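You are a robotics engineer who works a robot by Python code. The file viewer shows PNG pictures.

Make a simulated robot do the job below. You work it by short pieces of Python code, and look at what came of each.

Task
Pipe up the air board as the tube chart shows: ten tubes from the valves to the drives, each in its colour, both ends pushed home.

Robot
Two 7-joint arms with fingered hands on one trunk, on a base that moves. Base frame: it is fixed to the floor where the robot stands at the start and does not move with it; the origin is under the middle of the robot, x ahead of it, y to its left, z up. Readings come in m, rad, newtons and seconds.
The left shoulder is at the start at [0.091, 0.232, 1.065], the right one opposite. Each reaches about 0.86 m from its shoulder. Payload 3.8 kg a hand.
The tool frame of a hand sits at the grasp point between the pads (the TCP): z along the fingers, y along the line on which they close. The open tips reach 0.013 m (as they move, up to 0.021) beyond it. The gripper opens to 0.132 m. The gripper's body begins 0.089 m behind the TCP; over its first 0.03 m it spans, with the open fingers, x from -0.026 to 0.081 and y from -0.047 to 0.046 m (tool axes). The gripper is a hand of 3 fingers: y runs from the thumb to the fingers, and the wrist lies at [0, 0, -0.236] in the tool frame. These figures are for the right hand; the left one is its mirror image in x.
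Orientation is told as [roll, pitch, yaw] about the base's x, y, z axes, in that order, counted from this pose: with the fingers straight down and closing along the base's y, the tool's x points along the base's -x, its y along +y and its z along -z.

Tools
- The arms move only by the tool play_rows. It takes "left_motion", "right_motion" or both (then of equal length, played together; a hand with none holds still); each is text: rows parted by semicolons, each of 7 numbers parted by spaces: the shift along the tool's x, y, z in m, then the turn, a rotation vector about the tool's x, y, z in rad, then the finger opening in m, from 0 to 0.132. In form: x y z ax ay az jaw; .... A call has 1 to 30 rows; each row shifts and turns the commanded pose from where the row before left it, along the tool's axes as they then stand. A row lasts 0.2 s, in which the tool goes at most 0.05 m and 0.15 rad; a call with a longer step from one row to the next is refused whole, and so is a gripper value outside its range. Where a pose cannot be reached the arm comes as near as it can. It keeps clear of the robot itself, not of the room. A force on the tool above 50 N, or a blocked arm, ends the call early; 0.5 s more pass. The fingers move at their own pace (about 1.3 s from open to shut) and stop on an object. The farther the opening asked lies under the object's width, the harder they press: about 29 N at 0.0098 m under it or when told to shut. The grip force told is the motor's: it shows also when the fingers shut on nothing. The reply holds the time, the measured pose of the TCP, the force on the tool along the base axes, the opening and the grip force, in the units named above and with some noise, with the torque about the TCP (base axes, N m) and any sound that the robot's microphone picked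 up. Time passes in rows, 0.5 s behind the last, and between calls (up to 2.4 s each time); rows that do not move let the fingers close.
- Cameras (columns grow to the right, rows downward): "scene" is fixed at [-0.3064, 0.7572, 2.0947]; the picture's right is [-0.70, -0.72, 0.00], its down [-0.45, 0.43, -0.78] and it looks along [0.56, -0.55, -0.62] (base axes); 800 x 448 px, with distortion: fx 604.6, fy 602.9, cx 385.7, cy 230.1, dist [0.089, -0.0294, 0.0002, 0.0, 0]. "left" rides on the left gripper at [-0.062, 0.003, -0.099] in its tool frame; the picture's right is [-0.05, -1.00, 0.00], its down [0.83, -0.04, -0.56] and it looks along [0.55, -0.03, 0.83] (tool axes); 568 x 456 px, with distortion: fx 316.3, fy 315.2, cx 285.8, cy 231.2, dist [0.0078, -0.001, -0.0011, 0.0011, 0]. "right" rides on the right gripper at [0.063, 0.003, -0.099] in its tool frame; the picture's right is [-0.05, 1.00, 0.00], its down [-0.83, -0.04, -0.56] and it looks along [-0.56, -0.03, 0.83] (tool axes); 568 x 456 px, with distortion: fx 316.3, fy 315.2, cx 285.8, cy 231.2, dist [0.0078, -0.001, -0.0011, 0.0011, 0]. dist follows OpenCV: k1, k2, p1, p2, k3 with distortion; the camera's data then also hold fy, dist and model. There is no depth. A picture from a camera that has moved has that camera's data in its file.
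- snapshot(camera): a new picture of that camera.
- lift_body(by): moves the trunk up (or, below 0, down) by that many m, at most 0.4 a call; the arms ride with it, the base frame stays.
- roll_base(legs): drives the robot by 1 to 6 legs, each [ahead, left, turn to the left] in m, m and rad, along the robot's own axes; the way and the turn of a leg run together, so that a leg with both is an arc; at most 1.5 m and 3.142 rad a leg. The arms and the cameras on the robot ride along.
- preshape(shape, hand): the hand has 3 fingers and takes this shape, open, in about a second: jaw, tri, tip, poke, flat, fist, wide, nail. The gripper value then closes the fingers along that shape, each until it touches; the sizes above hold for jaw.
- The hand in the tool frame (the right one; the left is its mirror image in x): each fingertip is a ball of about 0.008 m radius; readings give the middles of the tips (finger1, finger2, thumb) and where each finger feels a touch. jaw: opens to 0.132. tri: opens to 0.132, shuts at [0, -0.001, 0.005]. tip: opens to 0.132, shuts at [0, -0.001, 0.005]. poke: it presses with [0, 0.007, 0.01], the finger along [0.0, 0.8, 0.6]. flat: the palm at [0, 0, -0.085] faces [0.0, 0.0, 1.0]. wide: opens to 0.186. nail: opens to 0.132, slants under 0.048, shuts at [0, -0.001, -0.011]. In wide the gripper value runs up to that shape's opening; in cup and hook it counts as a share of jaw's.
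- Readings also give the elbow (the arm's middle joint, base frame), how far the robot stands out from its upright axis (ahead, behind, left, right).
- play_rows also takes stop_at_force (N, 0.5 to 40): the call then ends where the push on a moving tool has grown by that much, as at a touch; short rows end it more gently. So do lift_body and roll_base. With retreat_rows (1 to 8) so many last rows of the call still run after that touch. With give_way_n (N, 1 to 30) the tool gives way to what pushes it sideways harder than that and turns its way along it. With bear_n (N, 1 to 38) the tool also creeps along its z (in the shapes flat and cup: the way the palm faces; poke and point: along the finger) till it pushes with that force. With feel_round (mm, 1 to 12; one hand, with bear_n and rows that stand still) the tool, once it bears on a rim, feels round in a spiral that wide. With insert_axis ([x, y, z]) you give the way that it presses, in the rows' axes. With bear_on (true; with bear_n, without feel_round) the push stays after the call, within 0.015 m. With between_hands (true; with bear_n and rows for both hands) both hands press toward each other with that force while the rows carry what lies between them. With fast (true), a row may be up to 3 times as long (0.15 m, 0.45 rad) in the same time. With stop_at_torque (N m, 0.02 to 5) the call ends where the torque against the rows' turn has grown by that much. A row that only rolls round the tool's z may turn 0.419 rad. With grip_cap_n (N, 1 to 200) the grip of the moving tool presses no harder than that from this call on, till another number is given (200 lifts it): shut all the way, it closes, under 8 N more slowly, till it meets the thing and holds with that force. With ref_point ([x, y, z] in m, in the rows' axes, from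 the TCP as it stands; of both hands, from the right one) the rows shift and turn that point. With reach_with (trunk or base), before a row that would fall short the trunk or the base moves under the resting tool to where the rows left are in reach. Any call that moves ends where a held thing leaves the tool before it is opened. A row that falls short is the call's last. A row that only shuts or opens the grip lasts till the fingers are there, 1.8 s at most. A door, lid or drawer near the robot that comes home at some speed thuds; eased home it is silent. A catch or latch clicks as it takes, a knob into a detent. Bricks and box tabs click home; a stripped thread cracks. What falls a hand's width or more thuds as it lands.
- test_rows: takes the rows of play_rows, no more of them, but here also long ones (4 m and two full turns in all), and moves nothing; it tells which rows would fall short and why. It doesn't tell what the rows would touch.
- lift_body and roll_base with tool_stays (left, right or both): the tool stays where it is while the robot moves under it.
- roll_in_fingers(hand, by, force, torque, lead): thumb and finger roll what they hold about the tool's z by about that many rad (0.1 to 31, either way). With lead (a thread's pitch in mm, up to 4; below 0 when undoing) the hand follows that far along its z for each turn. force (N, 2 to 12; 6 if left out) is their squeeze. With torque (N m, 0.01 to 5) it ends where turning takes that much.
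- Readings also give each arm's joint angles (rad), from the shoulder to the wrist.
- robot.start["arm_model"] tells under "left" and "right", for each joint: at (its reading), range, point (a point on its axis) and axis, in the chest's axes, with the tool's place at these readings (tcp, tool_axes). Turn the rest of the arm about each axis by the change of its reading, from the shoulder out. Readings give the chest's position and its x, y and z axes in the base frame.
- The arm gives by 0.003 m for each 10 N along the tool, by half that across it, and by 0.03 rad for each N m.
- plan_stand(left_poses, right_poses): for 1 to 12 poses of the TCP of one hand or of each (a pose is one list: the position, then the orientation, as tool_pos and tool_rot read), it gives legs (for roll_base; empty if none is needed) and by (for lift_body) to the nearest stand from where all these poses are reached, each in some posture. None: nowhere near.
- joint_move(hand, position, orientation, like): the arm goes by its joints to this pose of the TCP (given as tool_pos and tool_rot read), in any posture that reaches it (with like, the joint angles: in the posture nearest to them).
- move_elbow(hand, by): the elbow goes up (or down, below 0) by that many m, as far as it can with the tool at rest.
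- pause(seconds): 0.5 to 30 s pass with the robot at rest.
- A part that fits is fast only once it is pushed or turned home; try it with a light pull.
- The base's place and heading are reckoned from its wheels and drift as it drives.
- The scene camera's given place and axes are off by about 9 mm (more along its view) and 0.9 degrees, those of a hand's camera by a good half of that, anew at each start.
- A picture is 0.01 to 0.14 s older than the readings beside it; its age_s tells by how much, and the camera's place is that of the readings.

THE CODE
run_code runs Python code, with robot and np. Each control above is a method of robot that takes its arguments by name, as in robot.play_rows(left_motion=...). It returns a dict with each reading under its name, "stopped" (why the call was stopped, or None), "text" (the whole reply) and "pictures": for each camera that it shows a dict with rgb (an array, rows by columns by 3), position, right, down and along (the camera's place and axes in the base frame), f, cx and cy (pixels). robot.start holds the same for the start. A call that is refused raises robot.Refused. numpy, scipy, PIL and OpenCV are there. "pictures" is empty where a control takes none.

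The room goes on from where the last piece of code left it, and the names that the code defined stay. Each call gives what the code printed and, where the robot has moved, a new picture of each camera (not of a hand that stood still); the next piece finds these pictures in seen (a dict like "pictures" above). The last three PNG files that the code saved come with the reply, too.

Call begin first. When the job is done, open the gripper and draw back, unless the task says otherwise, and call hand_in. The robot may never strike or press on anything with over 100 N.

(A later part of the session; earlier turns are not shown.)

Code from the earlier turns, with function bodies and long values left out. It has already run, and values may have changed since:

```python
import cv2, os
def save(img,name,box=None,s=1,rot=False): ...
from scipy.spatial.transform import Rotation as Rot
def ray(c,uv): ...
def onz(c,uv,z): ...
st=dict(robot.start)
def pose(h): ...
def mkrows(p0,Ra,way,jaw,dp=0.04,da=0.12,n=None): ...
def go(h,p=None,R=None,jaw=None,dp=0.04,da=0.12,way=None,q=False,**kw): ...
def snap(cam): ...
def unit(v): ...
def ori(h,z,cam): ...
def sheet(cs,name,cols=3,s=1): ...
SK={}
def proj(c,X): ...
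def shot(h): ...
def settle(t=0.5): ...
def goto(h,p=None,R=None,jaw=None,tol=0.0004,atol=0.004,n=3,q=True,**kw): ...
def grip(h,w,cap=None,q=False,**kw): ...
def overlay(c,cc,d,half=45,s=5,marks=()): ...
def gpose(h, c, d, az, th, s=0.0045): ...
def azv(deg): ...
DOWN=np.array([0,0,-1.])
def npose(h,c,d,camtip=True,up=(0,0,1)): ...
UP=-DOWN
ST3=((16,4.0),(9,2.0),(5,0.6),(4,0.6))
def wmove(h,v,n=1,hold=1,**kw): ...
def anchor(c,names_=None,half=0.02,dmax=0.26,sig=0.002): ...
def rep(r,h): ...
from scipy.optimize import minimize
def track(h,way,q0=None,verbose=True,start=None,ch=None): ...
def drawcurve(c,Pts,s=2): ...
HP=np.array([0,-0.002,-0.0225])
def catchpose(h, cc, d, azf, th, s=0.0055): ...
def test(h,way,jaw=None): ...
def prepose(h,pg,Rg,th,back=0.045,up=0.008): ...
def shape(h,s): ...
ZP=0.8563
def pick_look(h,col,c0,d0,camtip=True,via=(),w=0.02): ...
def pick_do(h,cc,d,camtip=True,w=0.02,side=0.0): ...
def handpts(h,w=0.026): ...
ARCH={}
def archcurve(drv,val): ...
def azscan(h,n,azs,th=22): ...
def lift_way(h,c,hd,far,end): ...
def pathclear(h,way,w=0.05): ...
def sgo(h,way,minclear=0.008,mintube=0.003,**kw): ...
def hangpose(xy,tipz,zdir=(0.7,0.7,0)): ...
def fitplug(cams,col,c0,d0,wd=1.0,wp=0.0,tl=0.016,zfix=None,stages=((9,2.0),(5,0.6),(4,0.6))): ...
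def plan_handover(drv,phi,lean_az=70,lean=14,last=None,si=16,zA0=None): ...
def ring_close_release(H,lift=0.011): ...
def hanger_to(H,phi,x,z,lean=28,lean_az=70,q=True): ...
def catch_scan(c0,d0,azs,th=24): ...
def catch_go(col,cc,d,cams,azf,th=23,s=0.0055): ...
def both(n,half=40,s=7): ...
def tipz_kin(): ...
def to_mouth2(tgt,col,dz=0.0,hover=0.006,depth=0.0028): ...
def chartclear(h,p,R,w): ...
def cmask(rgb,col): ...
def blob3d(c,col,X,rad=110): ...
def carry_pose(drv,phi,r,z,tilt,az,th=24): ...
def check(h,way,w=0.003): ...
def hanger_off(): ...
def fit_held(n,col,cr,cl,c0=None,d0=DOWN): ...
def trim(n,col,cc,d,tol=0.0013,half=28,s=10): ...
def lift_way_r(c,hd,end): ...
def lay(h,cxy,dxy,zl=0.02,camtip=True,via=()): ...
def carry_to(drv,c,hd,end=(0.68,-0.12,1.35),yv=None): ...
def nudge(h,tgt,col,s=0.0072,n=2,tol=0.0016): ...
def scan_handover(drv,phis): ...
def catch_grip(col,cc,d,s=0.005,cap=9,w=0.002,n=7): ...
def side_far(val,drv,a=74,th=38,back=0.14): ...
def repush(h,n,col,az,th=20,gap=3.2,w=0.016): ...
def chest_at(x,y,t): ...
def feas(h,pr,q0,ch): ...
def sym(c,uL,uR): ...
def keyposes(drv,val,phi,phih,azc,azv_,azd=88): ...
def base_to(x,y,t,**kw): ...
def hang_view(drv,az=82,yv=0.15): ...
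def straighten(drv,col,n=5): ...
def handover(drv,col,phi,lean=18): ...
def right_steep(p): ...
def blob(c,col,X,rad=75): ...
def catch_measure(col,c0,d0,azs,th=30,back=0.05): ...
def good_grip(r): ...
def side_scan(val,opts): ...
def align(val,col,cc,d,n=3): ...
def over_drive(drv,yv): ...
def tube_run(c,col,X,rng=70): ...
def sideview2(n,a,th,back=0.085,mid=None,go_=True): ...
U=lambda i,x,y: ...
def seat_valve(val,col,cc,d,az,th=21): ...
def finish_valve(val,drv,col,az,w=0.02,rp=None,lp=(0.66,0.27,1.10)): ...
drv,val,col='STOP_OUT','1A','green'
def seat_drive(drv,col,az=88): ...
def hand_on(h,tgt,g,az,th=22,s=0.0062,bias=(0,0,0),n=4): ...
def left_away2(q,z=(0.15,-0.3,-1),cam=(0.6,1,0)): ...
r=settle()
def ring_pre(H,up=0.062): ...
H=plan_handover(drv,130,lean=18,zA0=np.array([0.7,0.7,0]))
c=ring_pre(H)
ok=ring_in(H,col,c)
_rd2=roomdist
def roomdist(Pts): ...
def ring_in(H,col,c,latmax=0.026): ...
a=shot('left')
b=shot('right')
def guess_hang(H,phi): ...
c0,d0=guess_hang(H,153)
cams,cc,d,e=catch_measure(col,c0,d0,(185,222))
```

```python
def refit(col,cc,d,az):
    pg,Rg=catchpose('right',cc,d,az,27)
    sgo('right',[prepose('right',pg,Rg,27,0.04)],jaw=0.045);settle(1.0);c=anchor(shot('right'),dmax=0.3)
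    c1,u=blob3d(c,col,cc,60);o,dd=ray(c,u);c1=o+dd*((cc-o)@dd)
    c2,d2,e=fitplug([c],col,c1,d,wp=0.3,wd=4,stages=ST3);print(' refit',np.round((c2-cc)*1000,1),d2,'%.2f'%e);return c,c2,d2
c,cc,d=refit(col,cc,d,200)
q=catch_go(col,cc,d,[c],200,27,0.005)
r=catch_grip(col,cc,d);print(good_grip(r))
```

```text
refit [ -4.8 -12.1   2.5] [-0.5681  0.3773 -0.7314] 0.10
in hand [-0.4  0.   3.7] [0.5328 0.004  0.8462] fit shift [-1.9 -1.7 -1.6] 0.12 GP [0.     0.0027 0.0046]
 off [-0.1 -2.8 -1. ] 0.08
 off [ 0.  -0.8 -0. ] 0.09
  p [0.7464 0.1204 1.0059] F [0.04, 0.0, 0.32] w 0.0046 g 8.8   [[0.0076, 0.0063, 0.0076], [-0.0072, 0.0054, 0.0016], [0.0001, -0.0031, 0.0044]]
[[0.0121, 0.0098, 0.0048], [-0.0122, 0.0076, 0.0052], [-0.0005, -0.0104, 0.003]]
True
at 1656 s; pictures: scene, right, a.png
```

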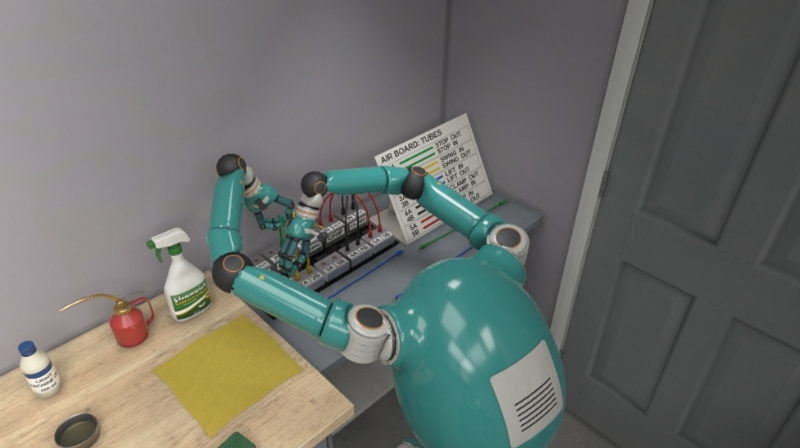

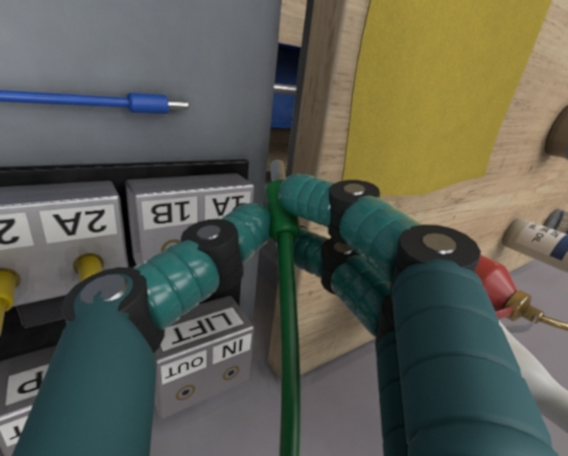

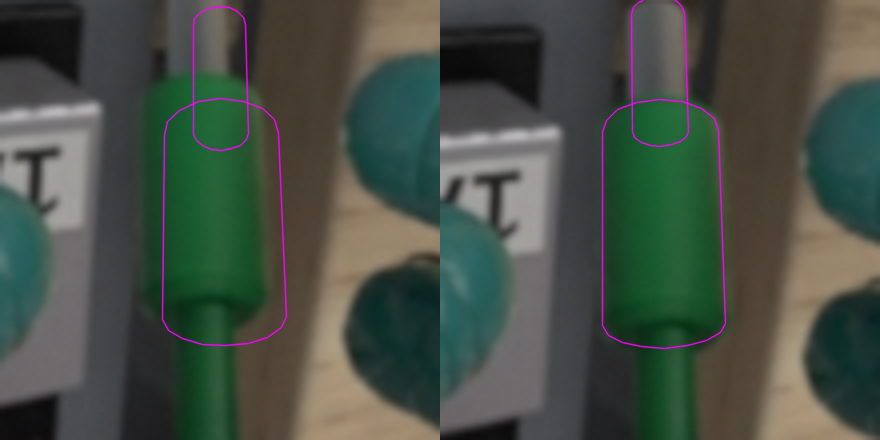

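```python
def handroom(h,way,w=0.05,keys=('bottle','back','bench','chart')):
    A=handpts(h,w);p,R=pose(h);best=(9,'')
    for r_ in mkrows(p,R,way,0,dp=0.015):
        p=p+R@np.array(r_[:3]);R=R@Rot.from_rotvec(r_[3:6]).as_matrix();D=roomdist(p+A[:,:3]@R.T)
        for k_ in keys: best=min(best,(round(float((D[k_]-A[:,3]).min()),3),k_))
    return best
def lcheck(way,w=0.05):
    m_,e,q,cl_=track('left',way,verbose=False);print('m %.2f e %.3f arm %.3f %s'%(m_,e,*cl_),'hand',handroom('left',way,w),'tubes %.3f'%pathclear('left',way,w)[0],test('left',way,w)[:140])
hanger_off();rep(st,'right');p,R=pose('left');print(p)
wl=[(np.array([0.885,0.16,1.15]),ori('left',[0.2,-0.35,-1],azv(30))),(np.array([0.80,0.23,1.15]),ori('left',[0.25,-0.2,-1],azv(80))),(np.array([0.70,0.30,1.08]),ori('left',[0.2,-0.25,-1],azv(110)))]
lcheck(wl,0.045)
pg,Rg=gpose('right',SK[val]+[0,0,0.038],DOWN,azv(195),np.radians(20),0.005)
way=[carry_pose(drv,140,0.21,0.965,20,198,24),(pg+[-0.008,0.002,0.008],Rg),(pg,Rg)];check('right',way)
```

```text
p [0.7464 0.1204 1.006 ] F [0.04, -0.16, 0.13] w 0.0031 g 6.0   [[0.0073, 0.0059, 0.0073], [-0.0055, 0.0048, 0.0029], [0.0012, -0.0027, 0.0039]]
[0.8954 0.1353 1.1132]
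m 0.05 e 0.000 arm 0.040 cam-back hand (0.043, 'back') tubes 0.107 every row is in reach
track right margin 0.47 err 0.0000 clear 0.111 upper-chart [ 2.42  0.07 -1.32  0.97  1.51 -1.48 -0.47] [ 0.65 -0.15  1.13]
 chart (np.float64(0.304),) tubes (np.float64(0.03412381406577626), '2A at z0.99 toolz -45') every row is in reach
at 1664 s; pictures: scene, left
```

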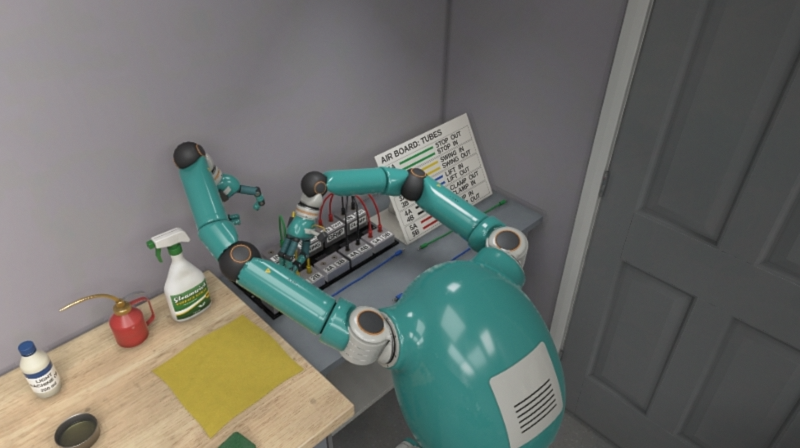

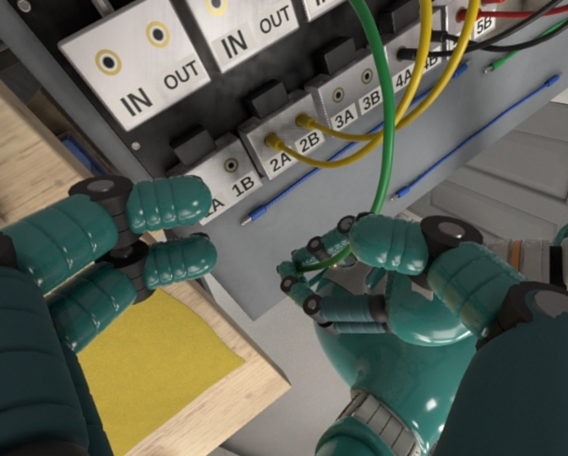

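```python
sgo('left',wl,jaw=0.045,minclear=0.02);shape('left','jaw');grip('left',0.06,q=True)
r=sgo('right',way,dp=0.01,da=0.05);settle();rep(st,'right')
def sv_way(n,a,th,back,up=0.02):
    X=SK[n]+[0,0,0.03];pg_,Rg_=gpose('left',X,DOWN,azv(a),np.radians(th));return [(pg_+azv(a)*(back+0.03)+[0,0,0.07],Rg_),(pg_+azv(a)*back+[0,0,up],Rg_)]
for a,th,b in((110,35,0.09),(118,35,0.09),(125,35,0.09),(118,42,0.09)): print(a,th,b,end=' ');lcheck(sv_way(val,a,th,b),0.06)
```

```text
p [0.8166 0.1497 0.9363] F [-0.07, 0.18, -0.1] w 0.0032 g 6.7   [[0.0062, 0.0063, 0.007], [-0.0053, 0.0045, 0.0033], [0.0008, -0.0023, 0.0037]]
110 35 0.09 m 0.36 e 0.000 arm 0.060 hand-bottle hand (0.022, 'bottle') tubes 0.158 every row is in reach
118 35 0.09 m 0.32 e 0.000 arm 0.080 hand-bottle hand (0.034, 'bench') tubes 0.153 every row is in reach
125 35 0.09 m 0.33 e 0.000 arm 0.080 cam-bench hand (0.034, 'bench') tubes 0.147 every row is in reach
118 42 0.09 m 0.35 e 0.000 arm 0.065 cam-bench hand (0.032, 'bench') tubes 0.154 every row is in reach
at 1676 s; pictures: scene, right, left
```

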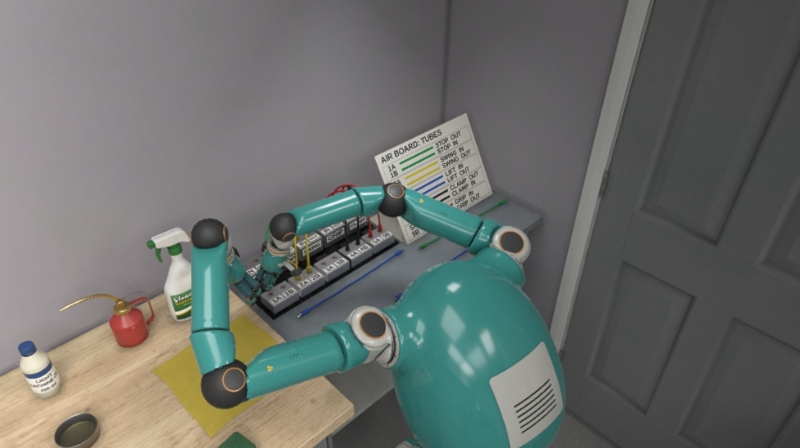

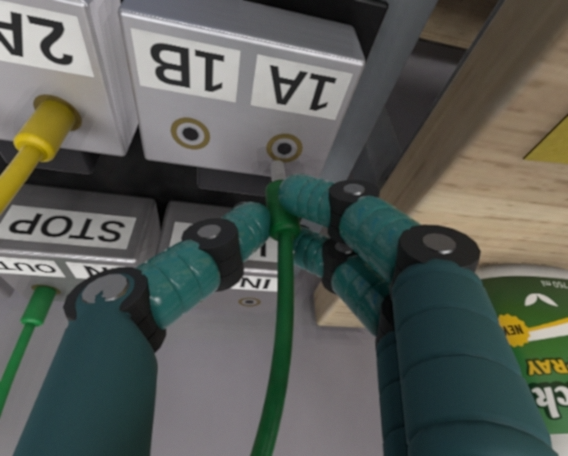

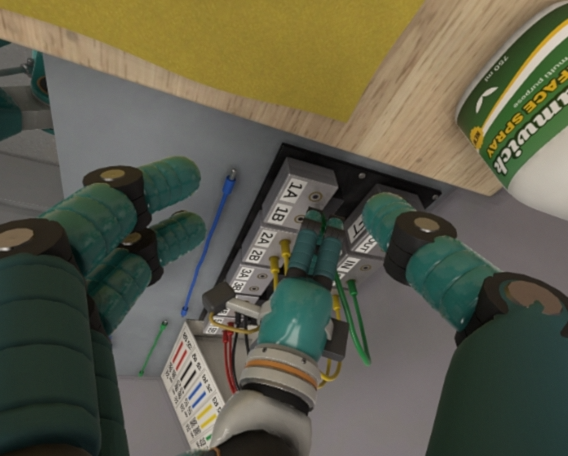

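```python
sgo('left',sv_way(val,120,38,0.09,0.016),jaw=0.06,minclear=0.02);settle()
cr,cl,k=both(val);cc,d=fit_held(val,col,cr,cl)
```

```text
2 rings dl=[ 1.5  0.7 -0.2] mm res 0.07 px | 3 rings dl=[ 1.6  0.1 -0.5] mm res 0.37 px
tip [ 0.8 -2.8  9.9] [-0.0282 -0.0584 -0.9979] 0.27 (array([0.0019, 0.0022, 0.0085]), array([ 0.3836, -0.053 ,  0.922 ]))
at 1678 s; pictures: scene, left, a.png, b.png
```

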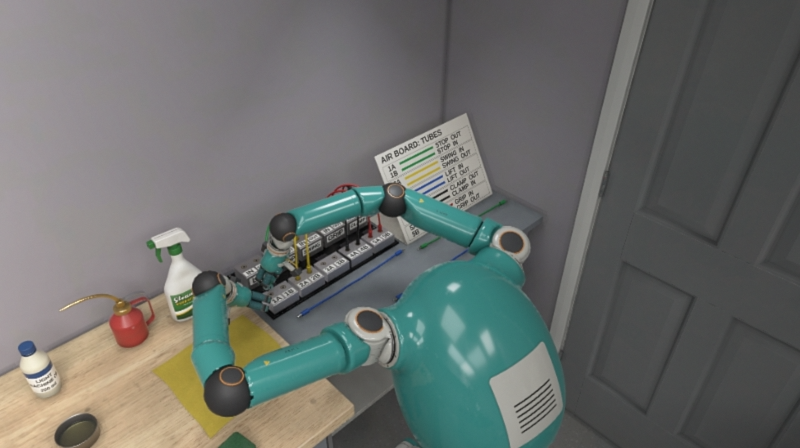

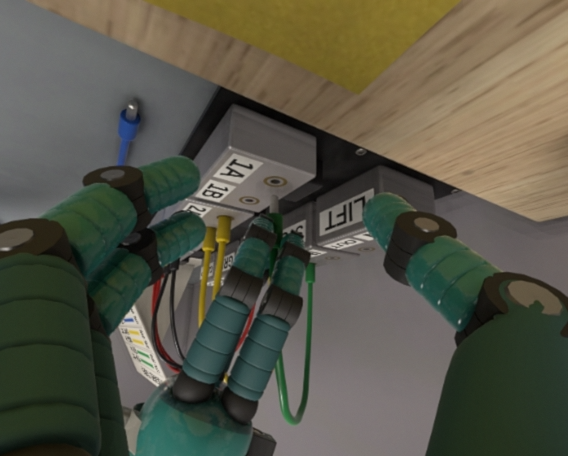

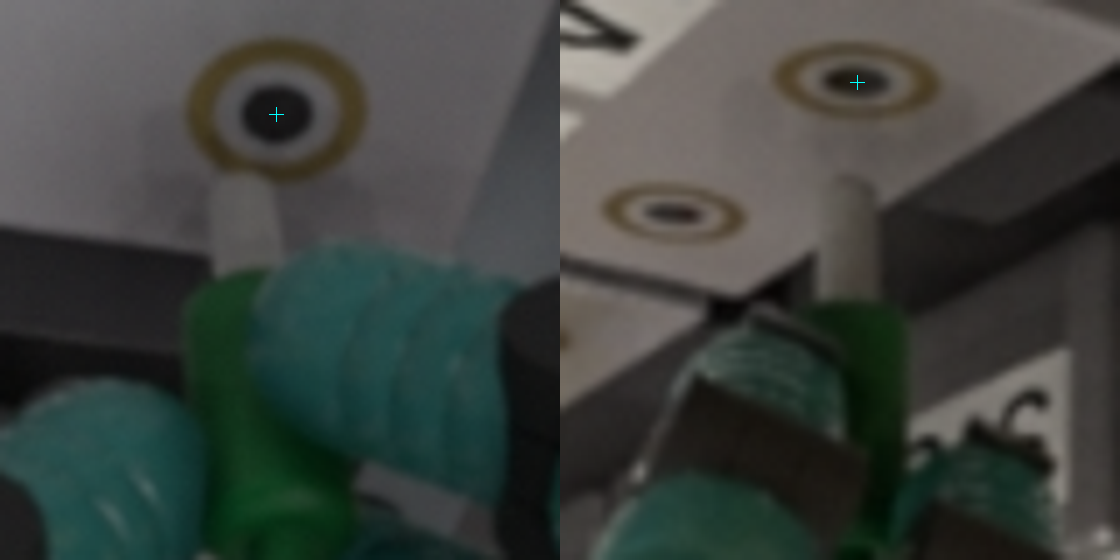

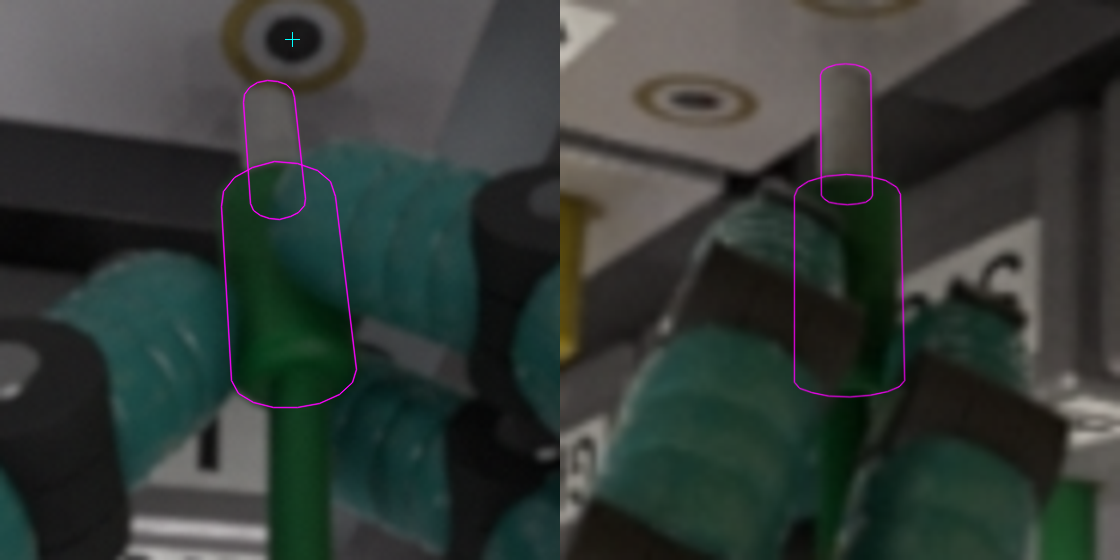

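```python
cc,d,ok=align(val,col,cc,d)
if ok: sn=seat_valve(val,col,cc,d,195)
```

```text
turn 3.3 deg, clear (np.float64(0.031245859774958962), '2A at z0.96 toolz -45')
tip [1.1 0.6 3.8] [ 0.0071  0.0029 -1.    ] 0.26 (array([0.0026, 0.0024, 0.0081]), array([ 0.3657, -0.0481,  0.9295]))
 push -2:0N, -4:2N, -7:3N, -9:5N, -9:10N, -11:11N, -14:14N, -17:14N snap, -18:19N | side [ 0.5 -0.2] w 3.5
0 rings dl=[0. 0. 0.] mm res 0.00 px | 1 rings dl=[-0.8  0.1 -0.9] mm res 0.02 px
at 1691 s; pictures: scene, right, b.png, a.png
```

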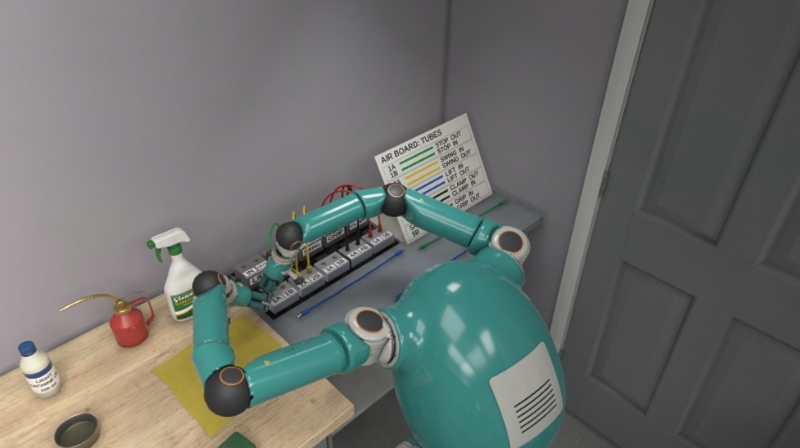

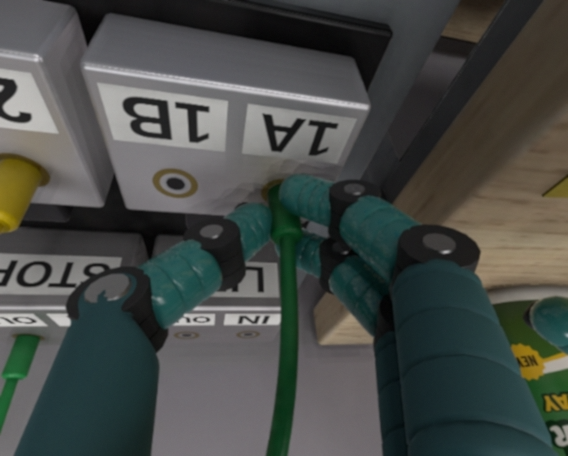

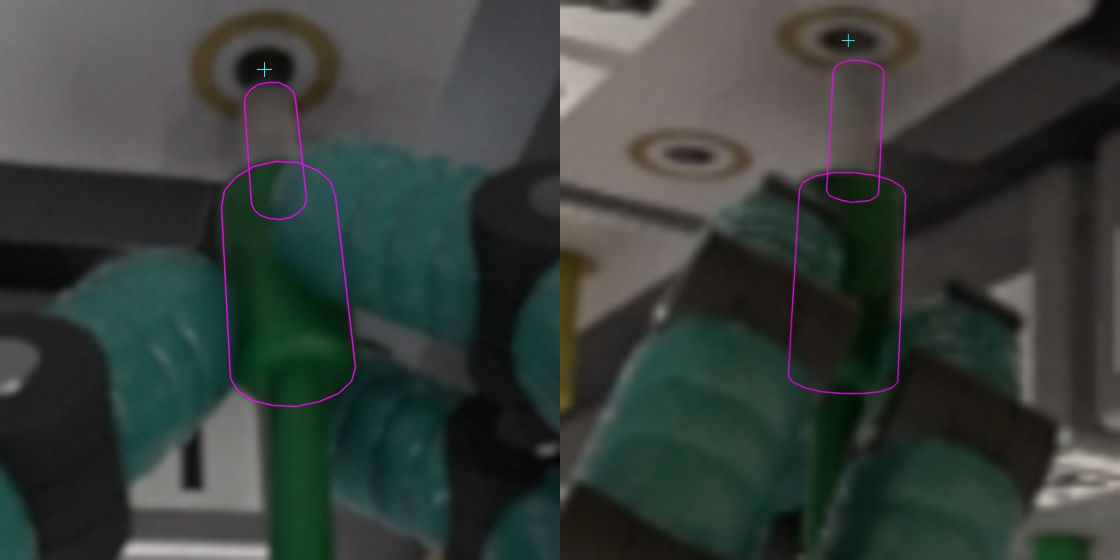

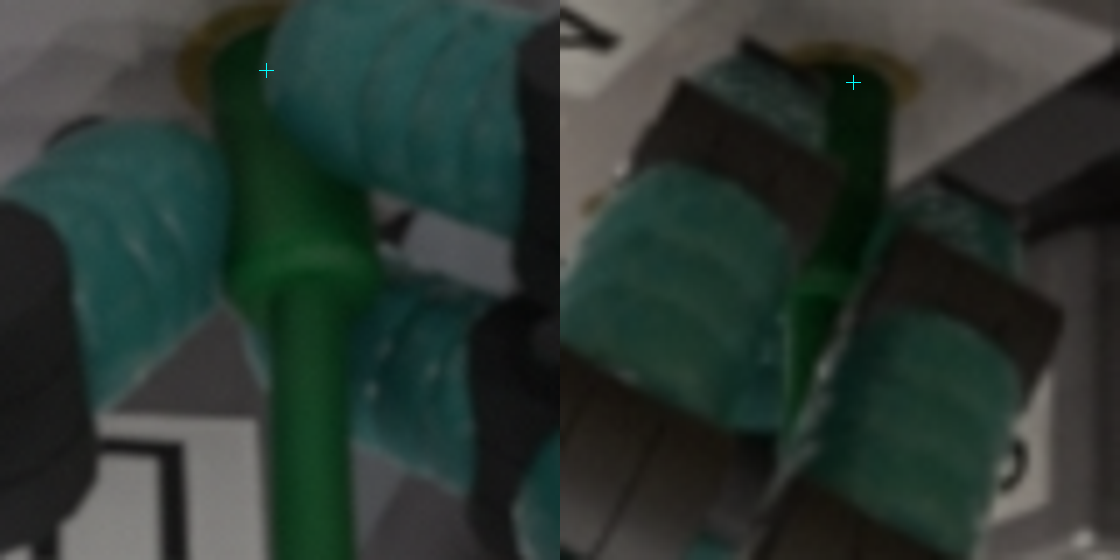

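```python
finish_valve(val,drv,col,195,lp=(0.66,0.30,1.10))
drv,val,col='STOP_IN','1B','green'
base_to(0.225,-0.075,-0.12)
shape('right','jaw')
R=ori('right',[0.12,0,-1],azv(90));sgo('right',[(np.array([0.62,-0.2,0.99]),ori('right',DOWN,azv(130))),(np.array([0.675,-0.345,0.925]),R)],jaw=0.02);settle()
c=shot('right');cc,d,e=fitplug([c],col,np.array([0.698,-0.339,ZP]),np.array([0,1.,0]),zfix=ZP,stages=ST3);print(cc,d,e)
im=drawcurve(c,np.array([[0.737,y,0.85] for y in np.arange(-0.314,-0.5,-0.01)]),1);save(np.hstack([im,overlay(c,cc,d,57,4)]),'a.png')
```

```text
final gap 1.4 [ 0.0072 -0.0076 -0.9999] 1 rings dl=[0.6 0.2 0.9] mm res 0.02 px
base [0.2321, -0.0734, -0.117] None  []
[ 0.6985 -0.3408  0.8563] [0.0658 0.9978 0.0002] 0.05059097328424083
at 1703 s; pictures: scene, right, left, b.png, a.png
```

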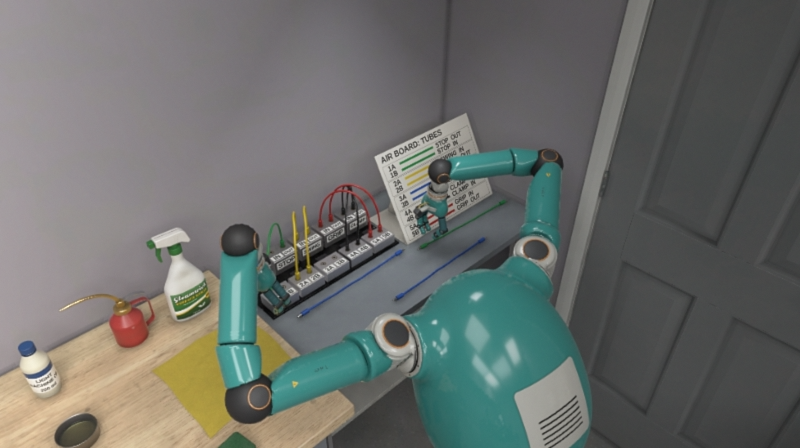

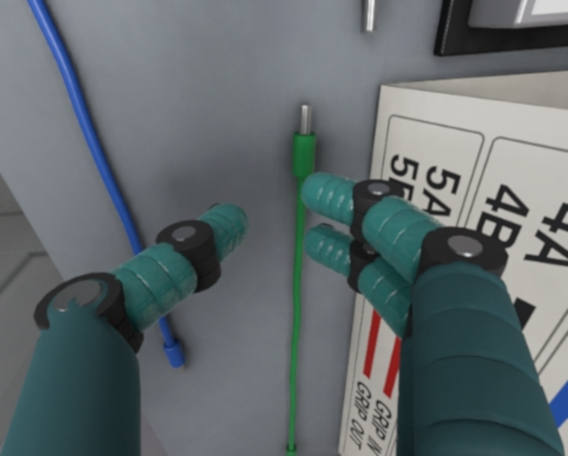

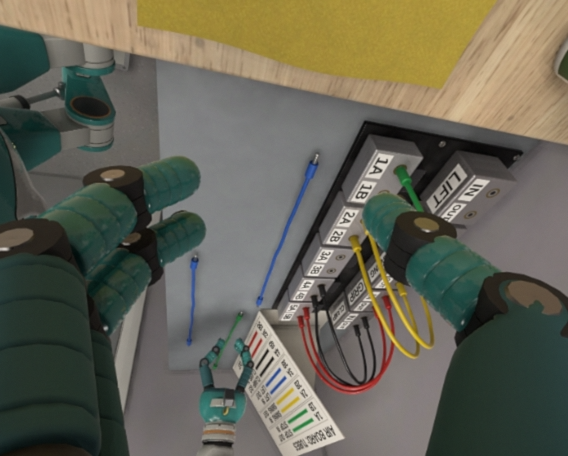

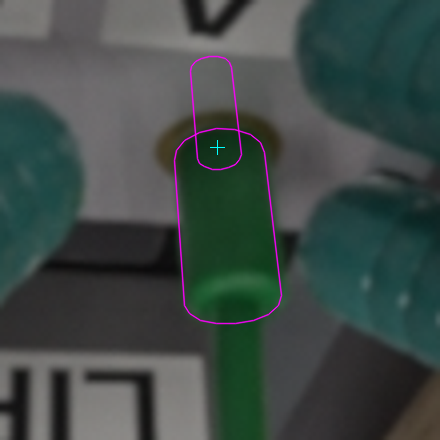

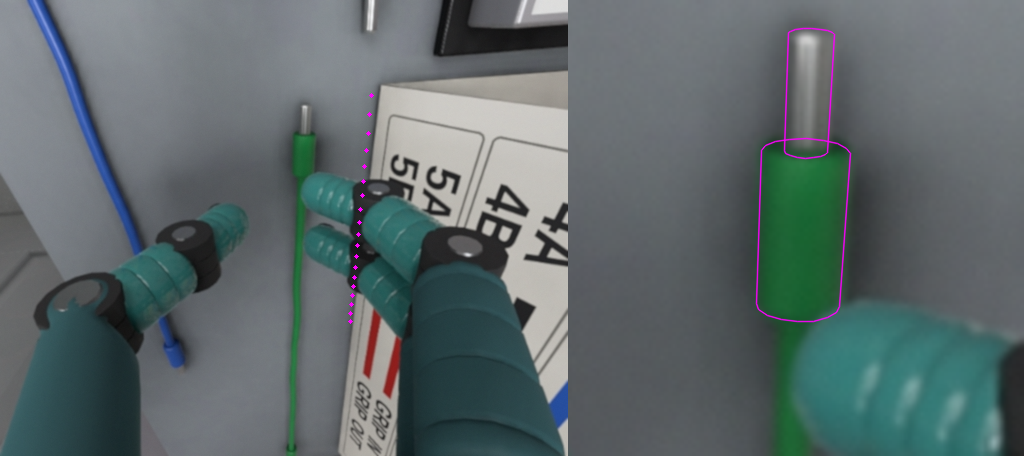

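```python
R=ori('right',[0.03,0,-1],d*[1,1,0]);pg=np.array([cc[0]+0.0005,cc[1],0.8655])
w=[(pg+[-0.004,0,0.025],R),(pg,R)];print(handroom('right',w,0.018,('chart',)))
sgo('right',w[:1],jaw=0.018,dp=0.012,minclear=0.0);goto('right',pg+[0,0,0.014],R,n=2)
r=go('right',pg,R,dp=0.004,stop_at_force=3,q=True);rep(settle(),'right');a=snap('right')
r=go('right',pg+[-0.058,0.004,0.0],R,dp=0.008,stop_at_force=5,q=True);rep(settle(),'right');b=snap('right')
grip('right',0.026,q=True);wmove('right',[0.003,0,0.07],4,1);sheet([a,b],'a.png',2)
```

```text
(0.008, 'chart')
  p [ 0.6987 -0.3426  0.8661] F [-0.01, -0.05, 0.02] w 0.0192 g 0.0   None
  p [ 0.6393 -0.3361  0.8648] F [0.07, -0.06, 0.53] w 0.0196 g 0.1   None
at 1714 s; pictures: scene, right, a.png
```

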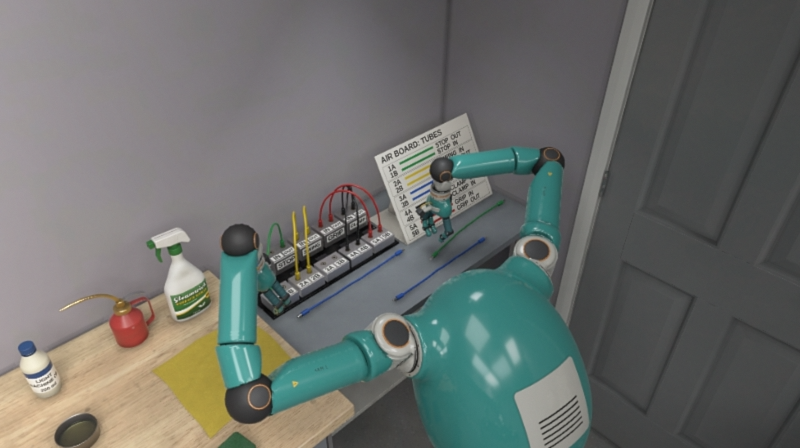

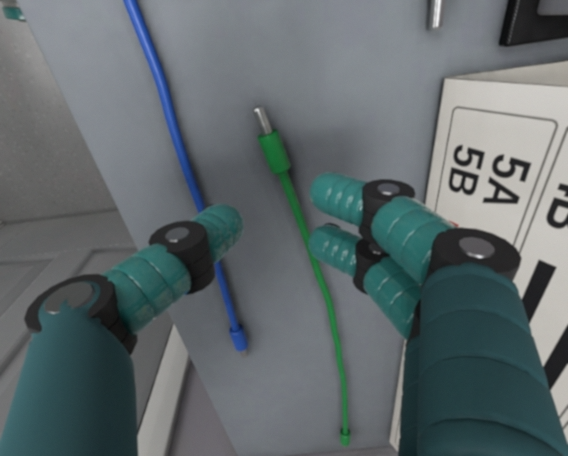

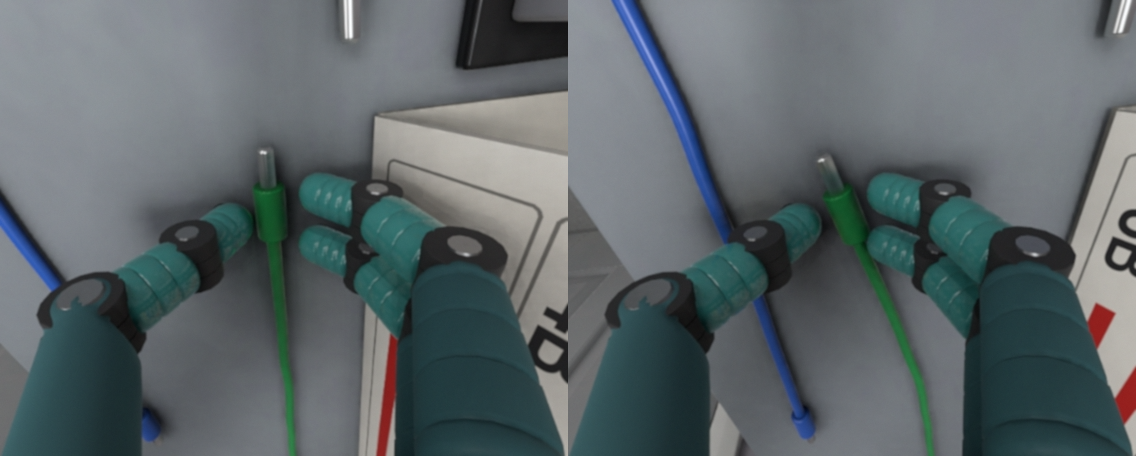

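```python
c=shot('right');u,_=blob(c,col,np.array([0.64,-0.34,ZP]));X=onz(c,u,ZP);print(X)
cc,d=pick_look('right',col,X,[-0.25,0.97])
pick_do('right',cc,d,w=0.02,side=0)
```

```text
[ 0.6445 -0.3372  0.8563]
plug [ 0.6459 -0.3359  0.8563] [ 0.6445 -0.3363  0.8563] [-0.2153  0.9766 -0.    ] 0.05 0.05
down [ 0.6467 -0.335   0.8464] [1.1904 1.0992 1.5702] [0.2, -0.2, 1.9]
  p [ 0.6451 -0.3353  0.8695] F [-0.19, -0.45, 0.1] w 0.0094 g 9.1   [[0.0107, 0.0063, -0.0107], [-0.01, 0.0066, -0.011], [0.0002, -0.0067, -0.011]]
   tips [[0.0128, 0.0124, -0.0107], [-0.0113, 0.0115, -0.0103], [-0.0001, -0.013, -0.0132]]
at 1729 s; pictures: scene, right, a.png, b.png
```

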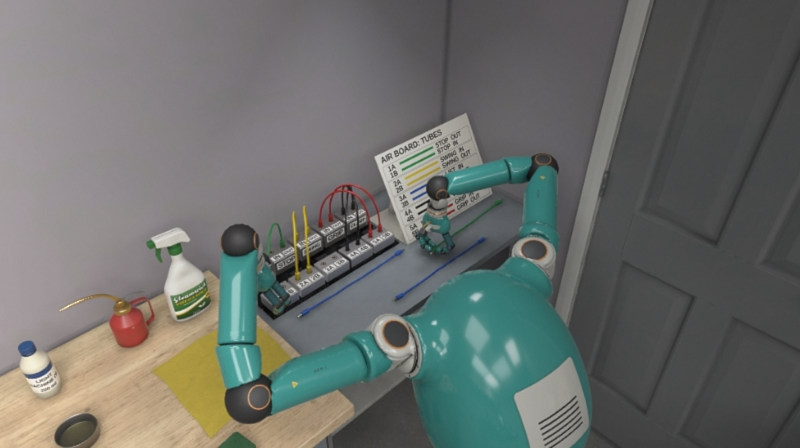

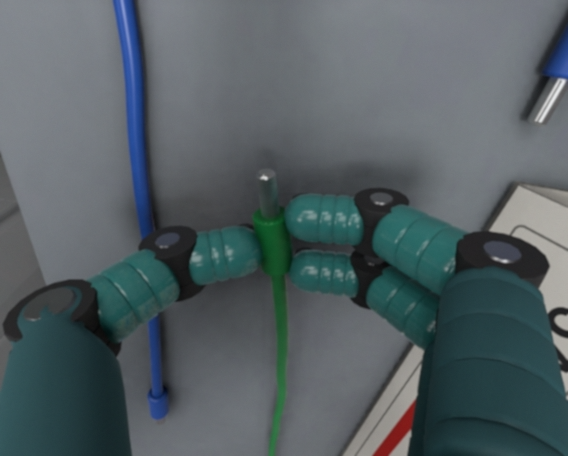

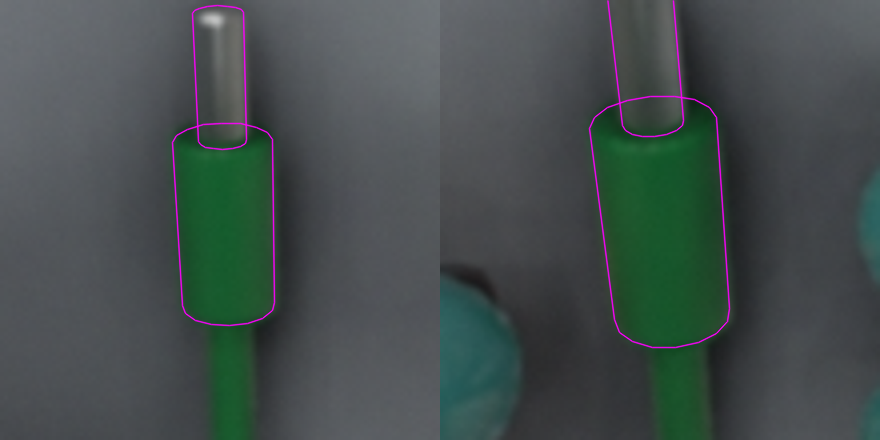

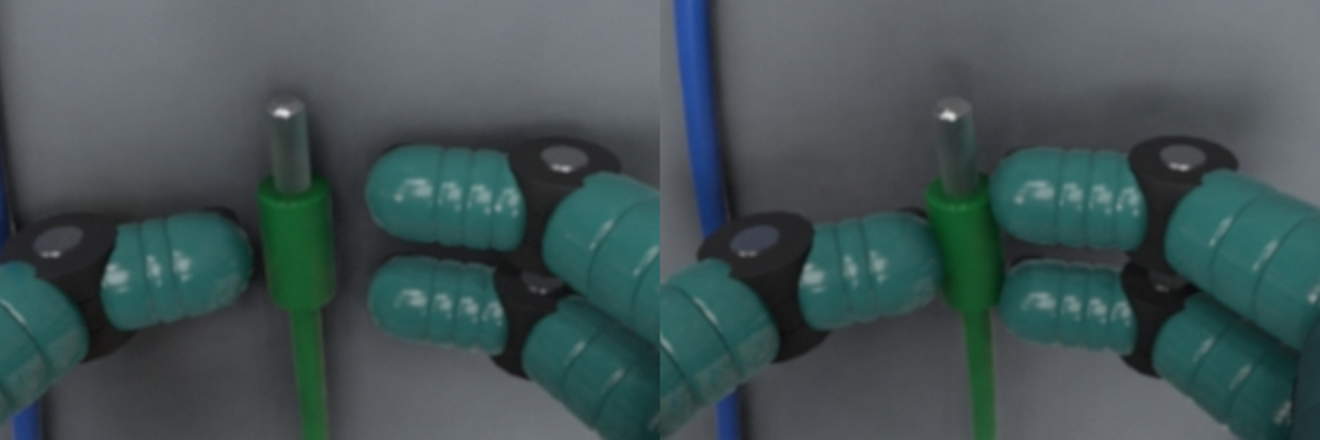

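```python
hd=np.array([0,1.,0]);c1=np.array([0.65,-0.13,ZP]);pg,Rg=npose('right',c1,hd)
sgo('right',[(pg+[0,0,0.025],Rg)],dp=0.02)
r=sgo('right',lift_way('right',c1,hd,None,[0.65,-0.08,1.35]),dp=0.02,da=0.1);settle(0.5);rep(r,'right')
sgo('right',[hangpose([0.65,0.03],0.958)],dp=0.02)
base_to(0.293,-0.06,-0.078);settle();print(pose('left')[0],pose('right')[0])
S_=SK[drv];way=[hangpose([0.735,0.19],0.955),hangpose([0.81,0.222],0.955),hangpose([0.875,0.185],0.955),hangpose([0.925,0.125],0.95),hangpose(S_[:2]+[0,0.025],0.94),hangpose(S_[:2],S_[2]+0.013)]
check('right',way,0.008);azscan('left',drv,(70,80,88,96))
```

```text
p [ 0.6594 -0.0708  1.3487] F [0.0, 0.6, -1.5] w 0.0080 g 6.1   [[0.011, 0.0042, -0.0094], [-0.01, 0.006, -0.01], [0.0008, -0.0065, -0.0098]]
base [0.2905, -0.0599, -0.081] None  []
[0.6604 0.3003 1.0992] [0.7153 0.0683 1.3509]
track right margin 0.30 err 0.0001 clear 0.095 upper-chart [ 2.11  0.29 -0.32  1.26  0.73 -0.97  1.82] [ 0.68 -0.26  1.09]
 chart (np.float64(0.2544),) tubes (np.float64(0.2016254609086451), '2B at z1.05 toolz -130') every row is in reach
   STOP_IN 70 25 mm 1A at z0.93 toolz 5 | 22 mm 1A at z1.04 toolz -79
   STOP_IN 80 23 mm 1A at z0.93 toolz 5 | 17 mm 1A at z1.04 toolz -79
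   STOP_IN 88 19 mm 1A at z1.04 toolz -112 | 13 mm 1A at z1.04 toolz -79
   STOP_IN 96 12 mm 1A at z1.04 toolz -112 | 8 mm 1A at z1.04 toolz -79
at 1744 s; pictures: scene, right, left
```

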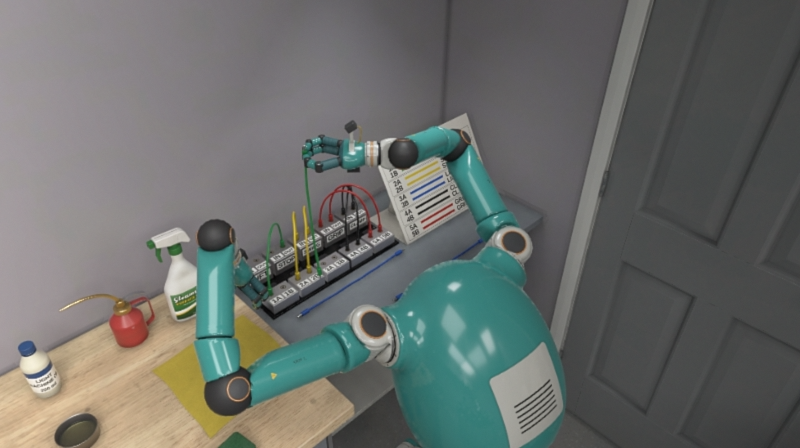

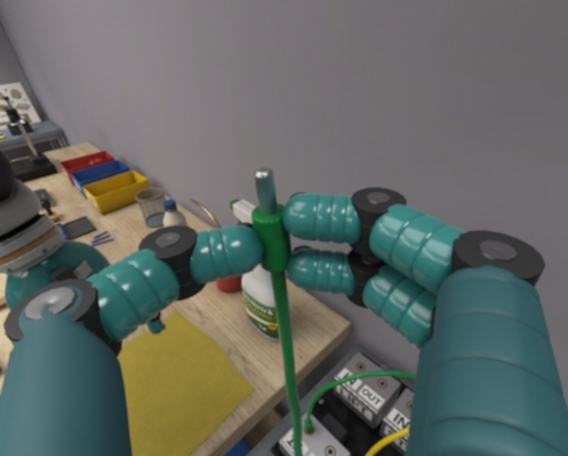

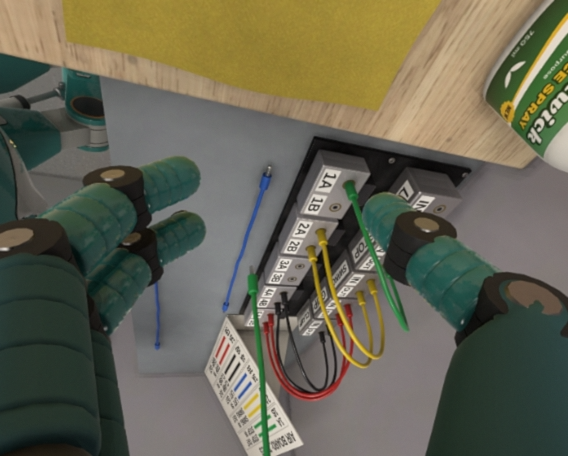

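```python
def fit_arch(n,drv_,col_,cams_,apply=True):
    W0=archcurve(drv_,n);u=unit((SK[n]-SK[drv_])*[1,1,0]);nn=np.cross(UP,u);s=np.linspace(0,1,len(W0));b1=np.sin(np.pi*s)**2;b2=np.sin(2*np.pi*s)*np.sin(np.pi*s)
    mk=lambda x:W0+np.outer(x[0]*b1+x[1]*b2,nn)*1e-3+np.outer(x[2]*b1,UP)*1e-3+np.outer(x[3]*b1,u)*1e-3
    DT=[cv2.distanceTransform((~cmask(c['rgb'],col_)).astype(np.uint8),cv2.DIST_L2,5) for c in cams_]
    def cost(x):
        W=mk(x);t=0
        for c,D in zip(cams_,DT):
            U_=proj(c,W);k_=(U_[:,0]>0)&(U_[:,0]<567)&(U_[:,1]>0)&(U_[:,1]<455);t+=np.minimum(D[U_[k_,1].astype(int),U_[k_,0].astype(int)],8).sum()+4*(~k_).sum()
        return t+0.01*(np.array(x)**2).sum()
    best=min((minimize(cost,[a,b,0,0],method='Nelder-Mead',options=dict(initial_simplex=np.array([a,b,0,0])+np.vstack([np.zeros(4),np.eye(4)*8]))) for a in(-40,-20,0,20,40) for b in(-12,0,12)),key=lambda o:o.fun)
    W=mk(best.x);print(n,best.x.round(0),'%.0f vs %.0f'%(best.fun,cost([0,0,0,0])))
    if apply: ARCH[n]=W
    return W
cl=shot('left');cr=shot('right');W=fit_arch('1A','STOP_OUT','green',[cl,cr])
Wall=np.vstack([ARCH[n] for n in('1A','2A','2B')]);save(np.hstack([drawcurve(cl,Wall,1),drawcurve(cr,Wall,1)]),'a.png',None,1.3)
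print(W[::4].round(3));azscan('left',drv,(60,70,80,88))
```

```text
1A [-1. -3. -7. 13.] 116 vs 124
[[0.947 0.017 0.915]
 [0.946 0.02  0.955]
 [0.934 0.034 0.996]
 [0.909 0.061 1.027]
 [0.876 0.093 1.038]
 [0.845 0.123 1.027]
 [0.824 0.144 0.997]
 [0.816 0.153 0.957]
 [0.817 0.154 0.913]]
   STOP_IN 60 26 mm 1A at z1.02 toolz -79 | 20 mm 1A at z1.03 toolz -68
   STOP_IN 70 21 mm 1A at z1.02 toolz -79 | 15 mm 1A at z1.03 toolz -68
   STOP_IN 80 16 mm 1A at z1.02 toolz -79 | 10 mm 1A at z1.03 toolz -68
   STOP_IN 88 13 mm 1A at z1.02 toolz -79 | 5 mm 1A at z1.03 toolz -68
at 1744 s; pictures: a.png
```

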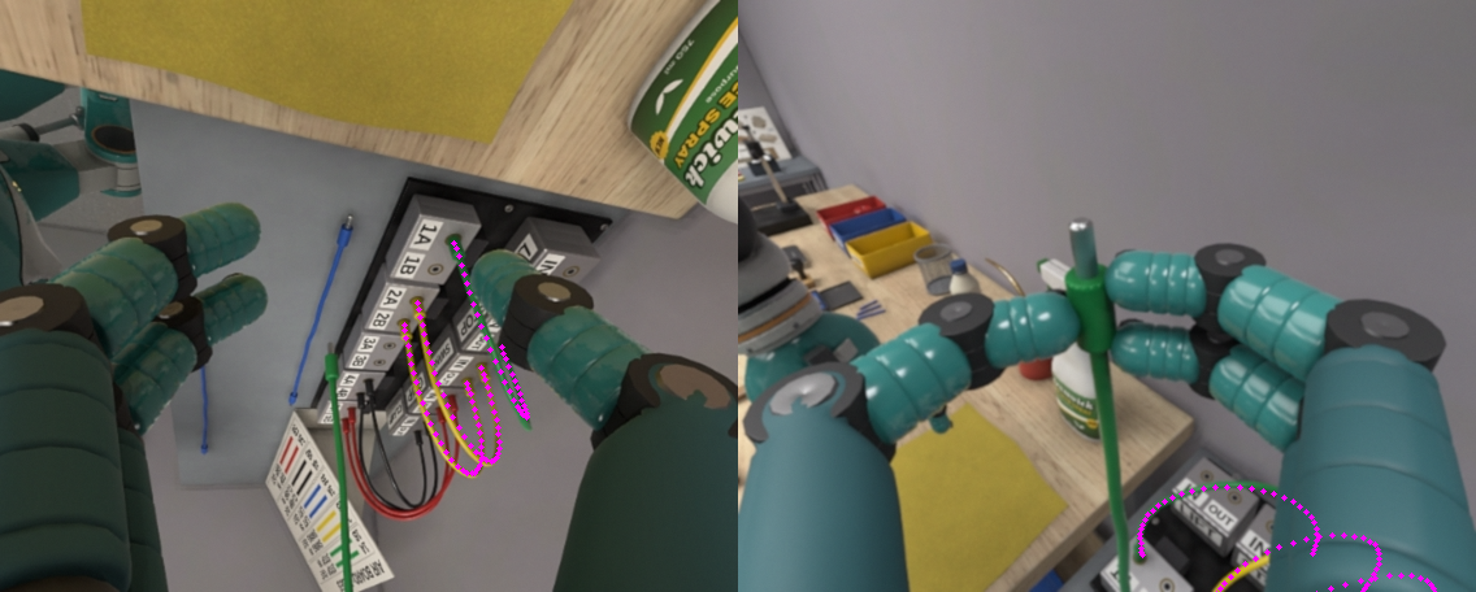

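```python
ARCH['1A']=archcurve('STOP_OUT','1A')
r=sgo('right',way,dp=0.02,da=0.08);settle(1);rep(r,'right')
c0=SK[drv]+[0,0,0.038];pg,Rg=gpose('left',c0,DOWN,azv(82),np.radians(14))
wl=[(np.array([0.78,0.235,1.14]),ori('left',[0.2,-0.15,-1],azv(95))),(np.array([0.90,0.17,1.13]),ori('left',[0.1,-0.15,-1],azv(88))),(np.array([0.95,0.125,1.07]),ori('left',[0.0,-0.2,-1],azv(84))),(pg+azv(82)*0.04+[0,0,0.01],Rg)]
grip('left',0.03,q=True);lcheck(wl,0.03)
pg,Rg=gpose('left',SK[drv]+[0,0,0.011],DOWN,azv(84),np.radians(22));lcheck(wl+[(pg,Rg),(pg+azv(84)*0.035+[0,0,0.01],Rg)],0.024)
```

```text
p [0.9569 0.0683 1.3159] F [1.2, -0.3, -0.4] w 0.0071 g 5.9   [[0.0104, 0.0054, -0.0095], [-0.0085, 0.0064, -0.009], [-0.0004, -0.0069, -0.0091]]
m 0.06 e 0.000 arm 0.020 fore-back hand (0.015, 'back') tubes 0.023 every row is in reach
m 0.06 e 0.000 arm 0.020 fore-back hand (0.016, 'back') tubes 0.022 every row is in reach
at 1753 s; pictures: scene, right, left
```

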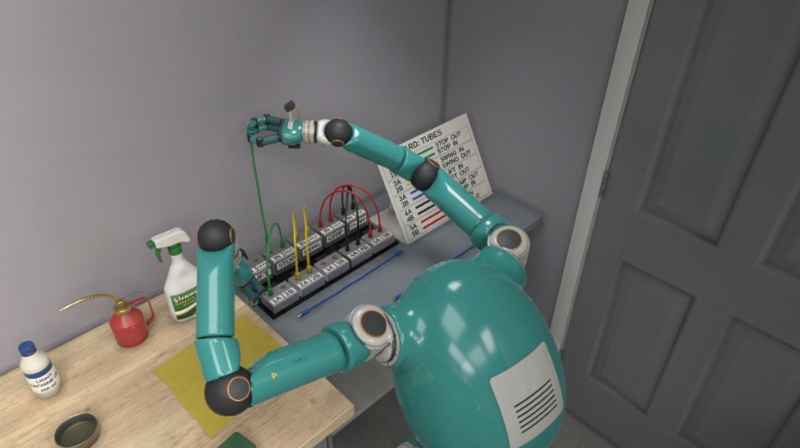

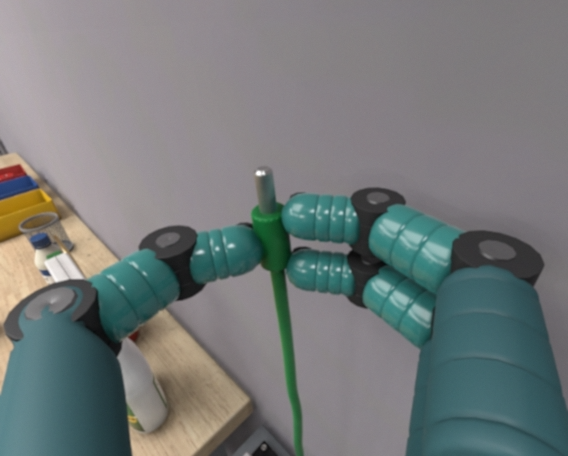

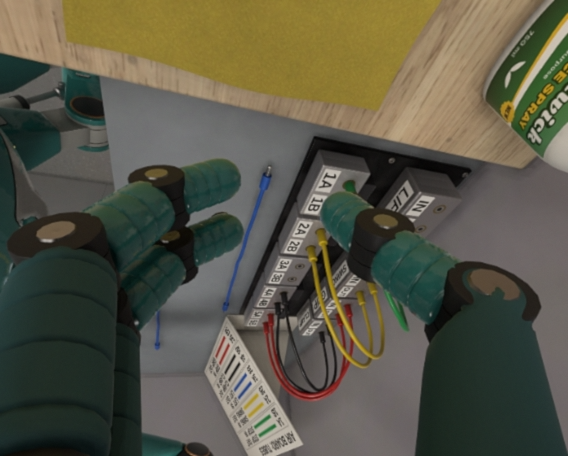

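```python
import inspect
lcheck(wl,0.03)
sgo('left',wl,jaw=0.03,minclear=0.012);settle()
```

```text
m 0.06 e 0.000 arm 0.020 fore-back hand (0.015, 'back') tubes 0.023 every row is in reach
at 1757 s; pictures: scene, left
```

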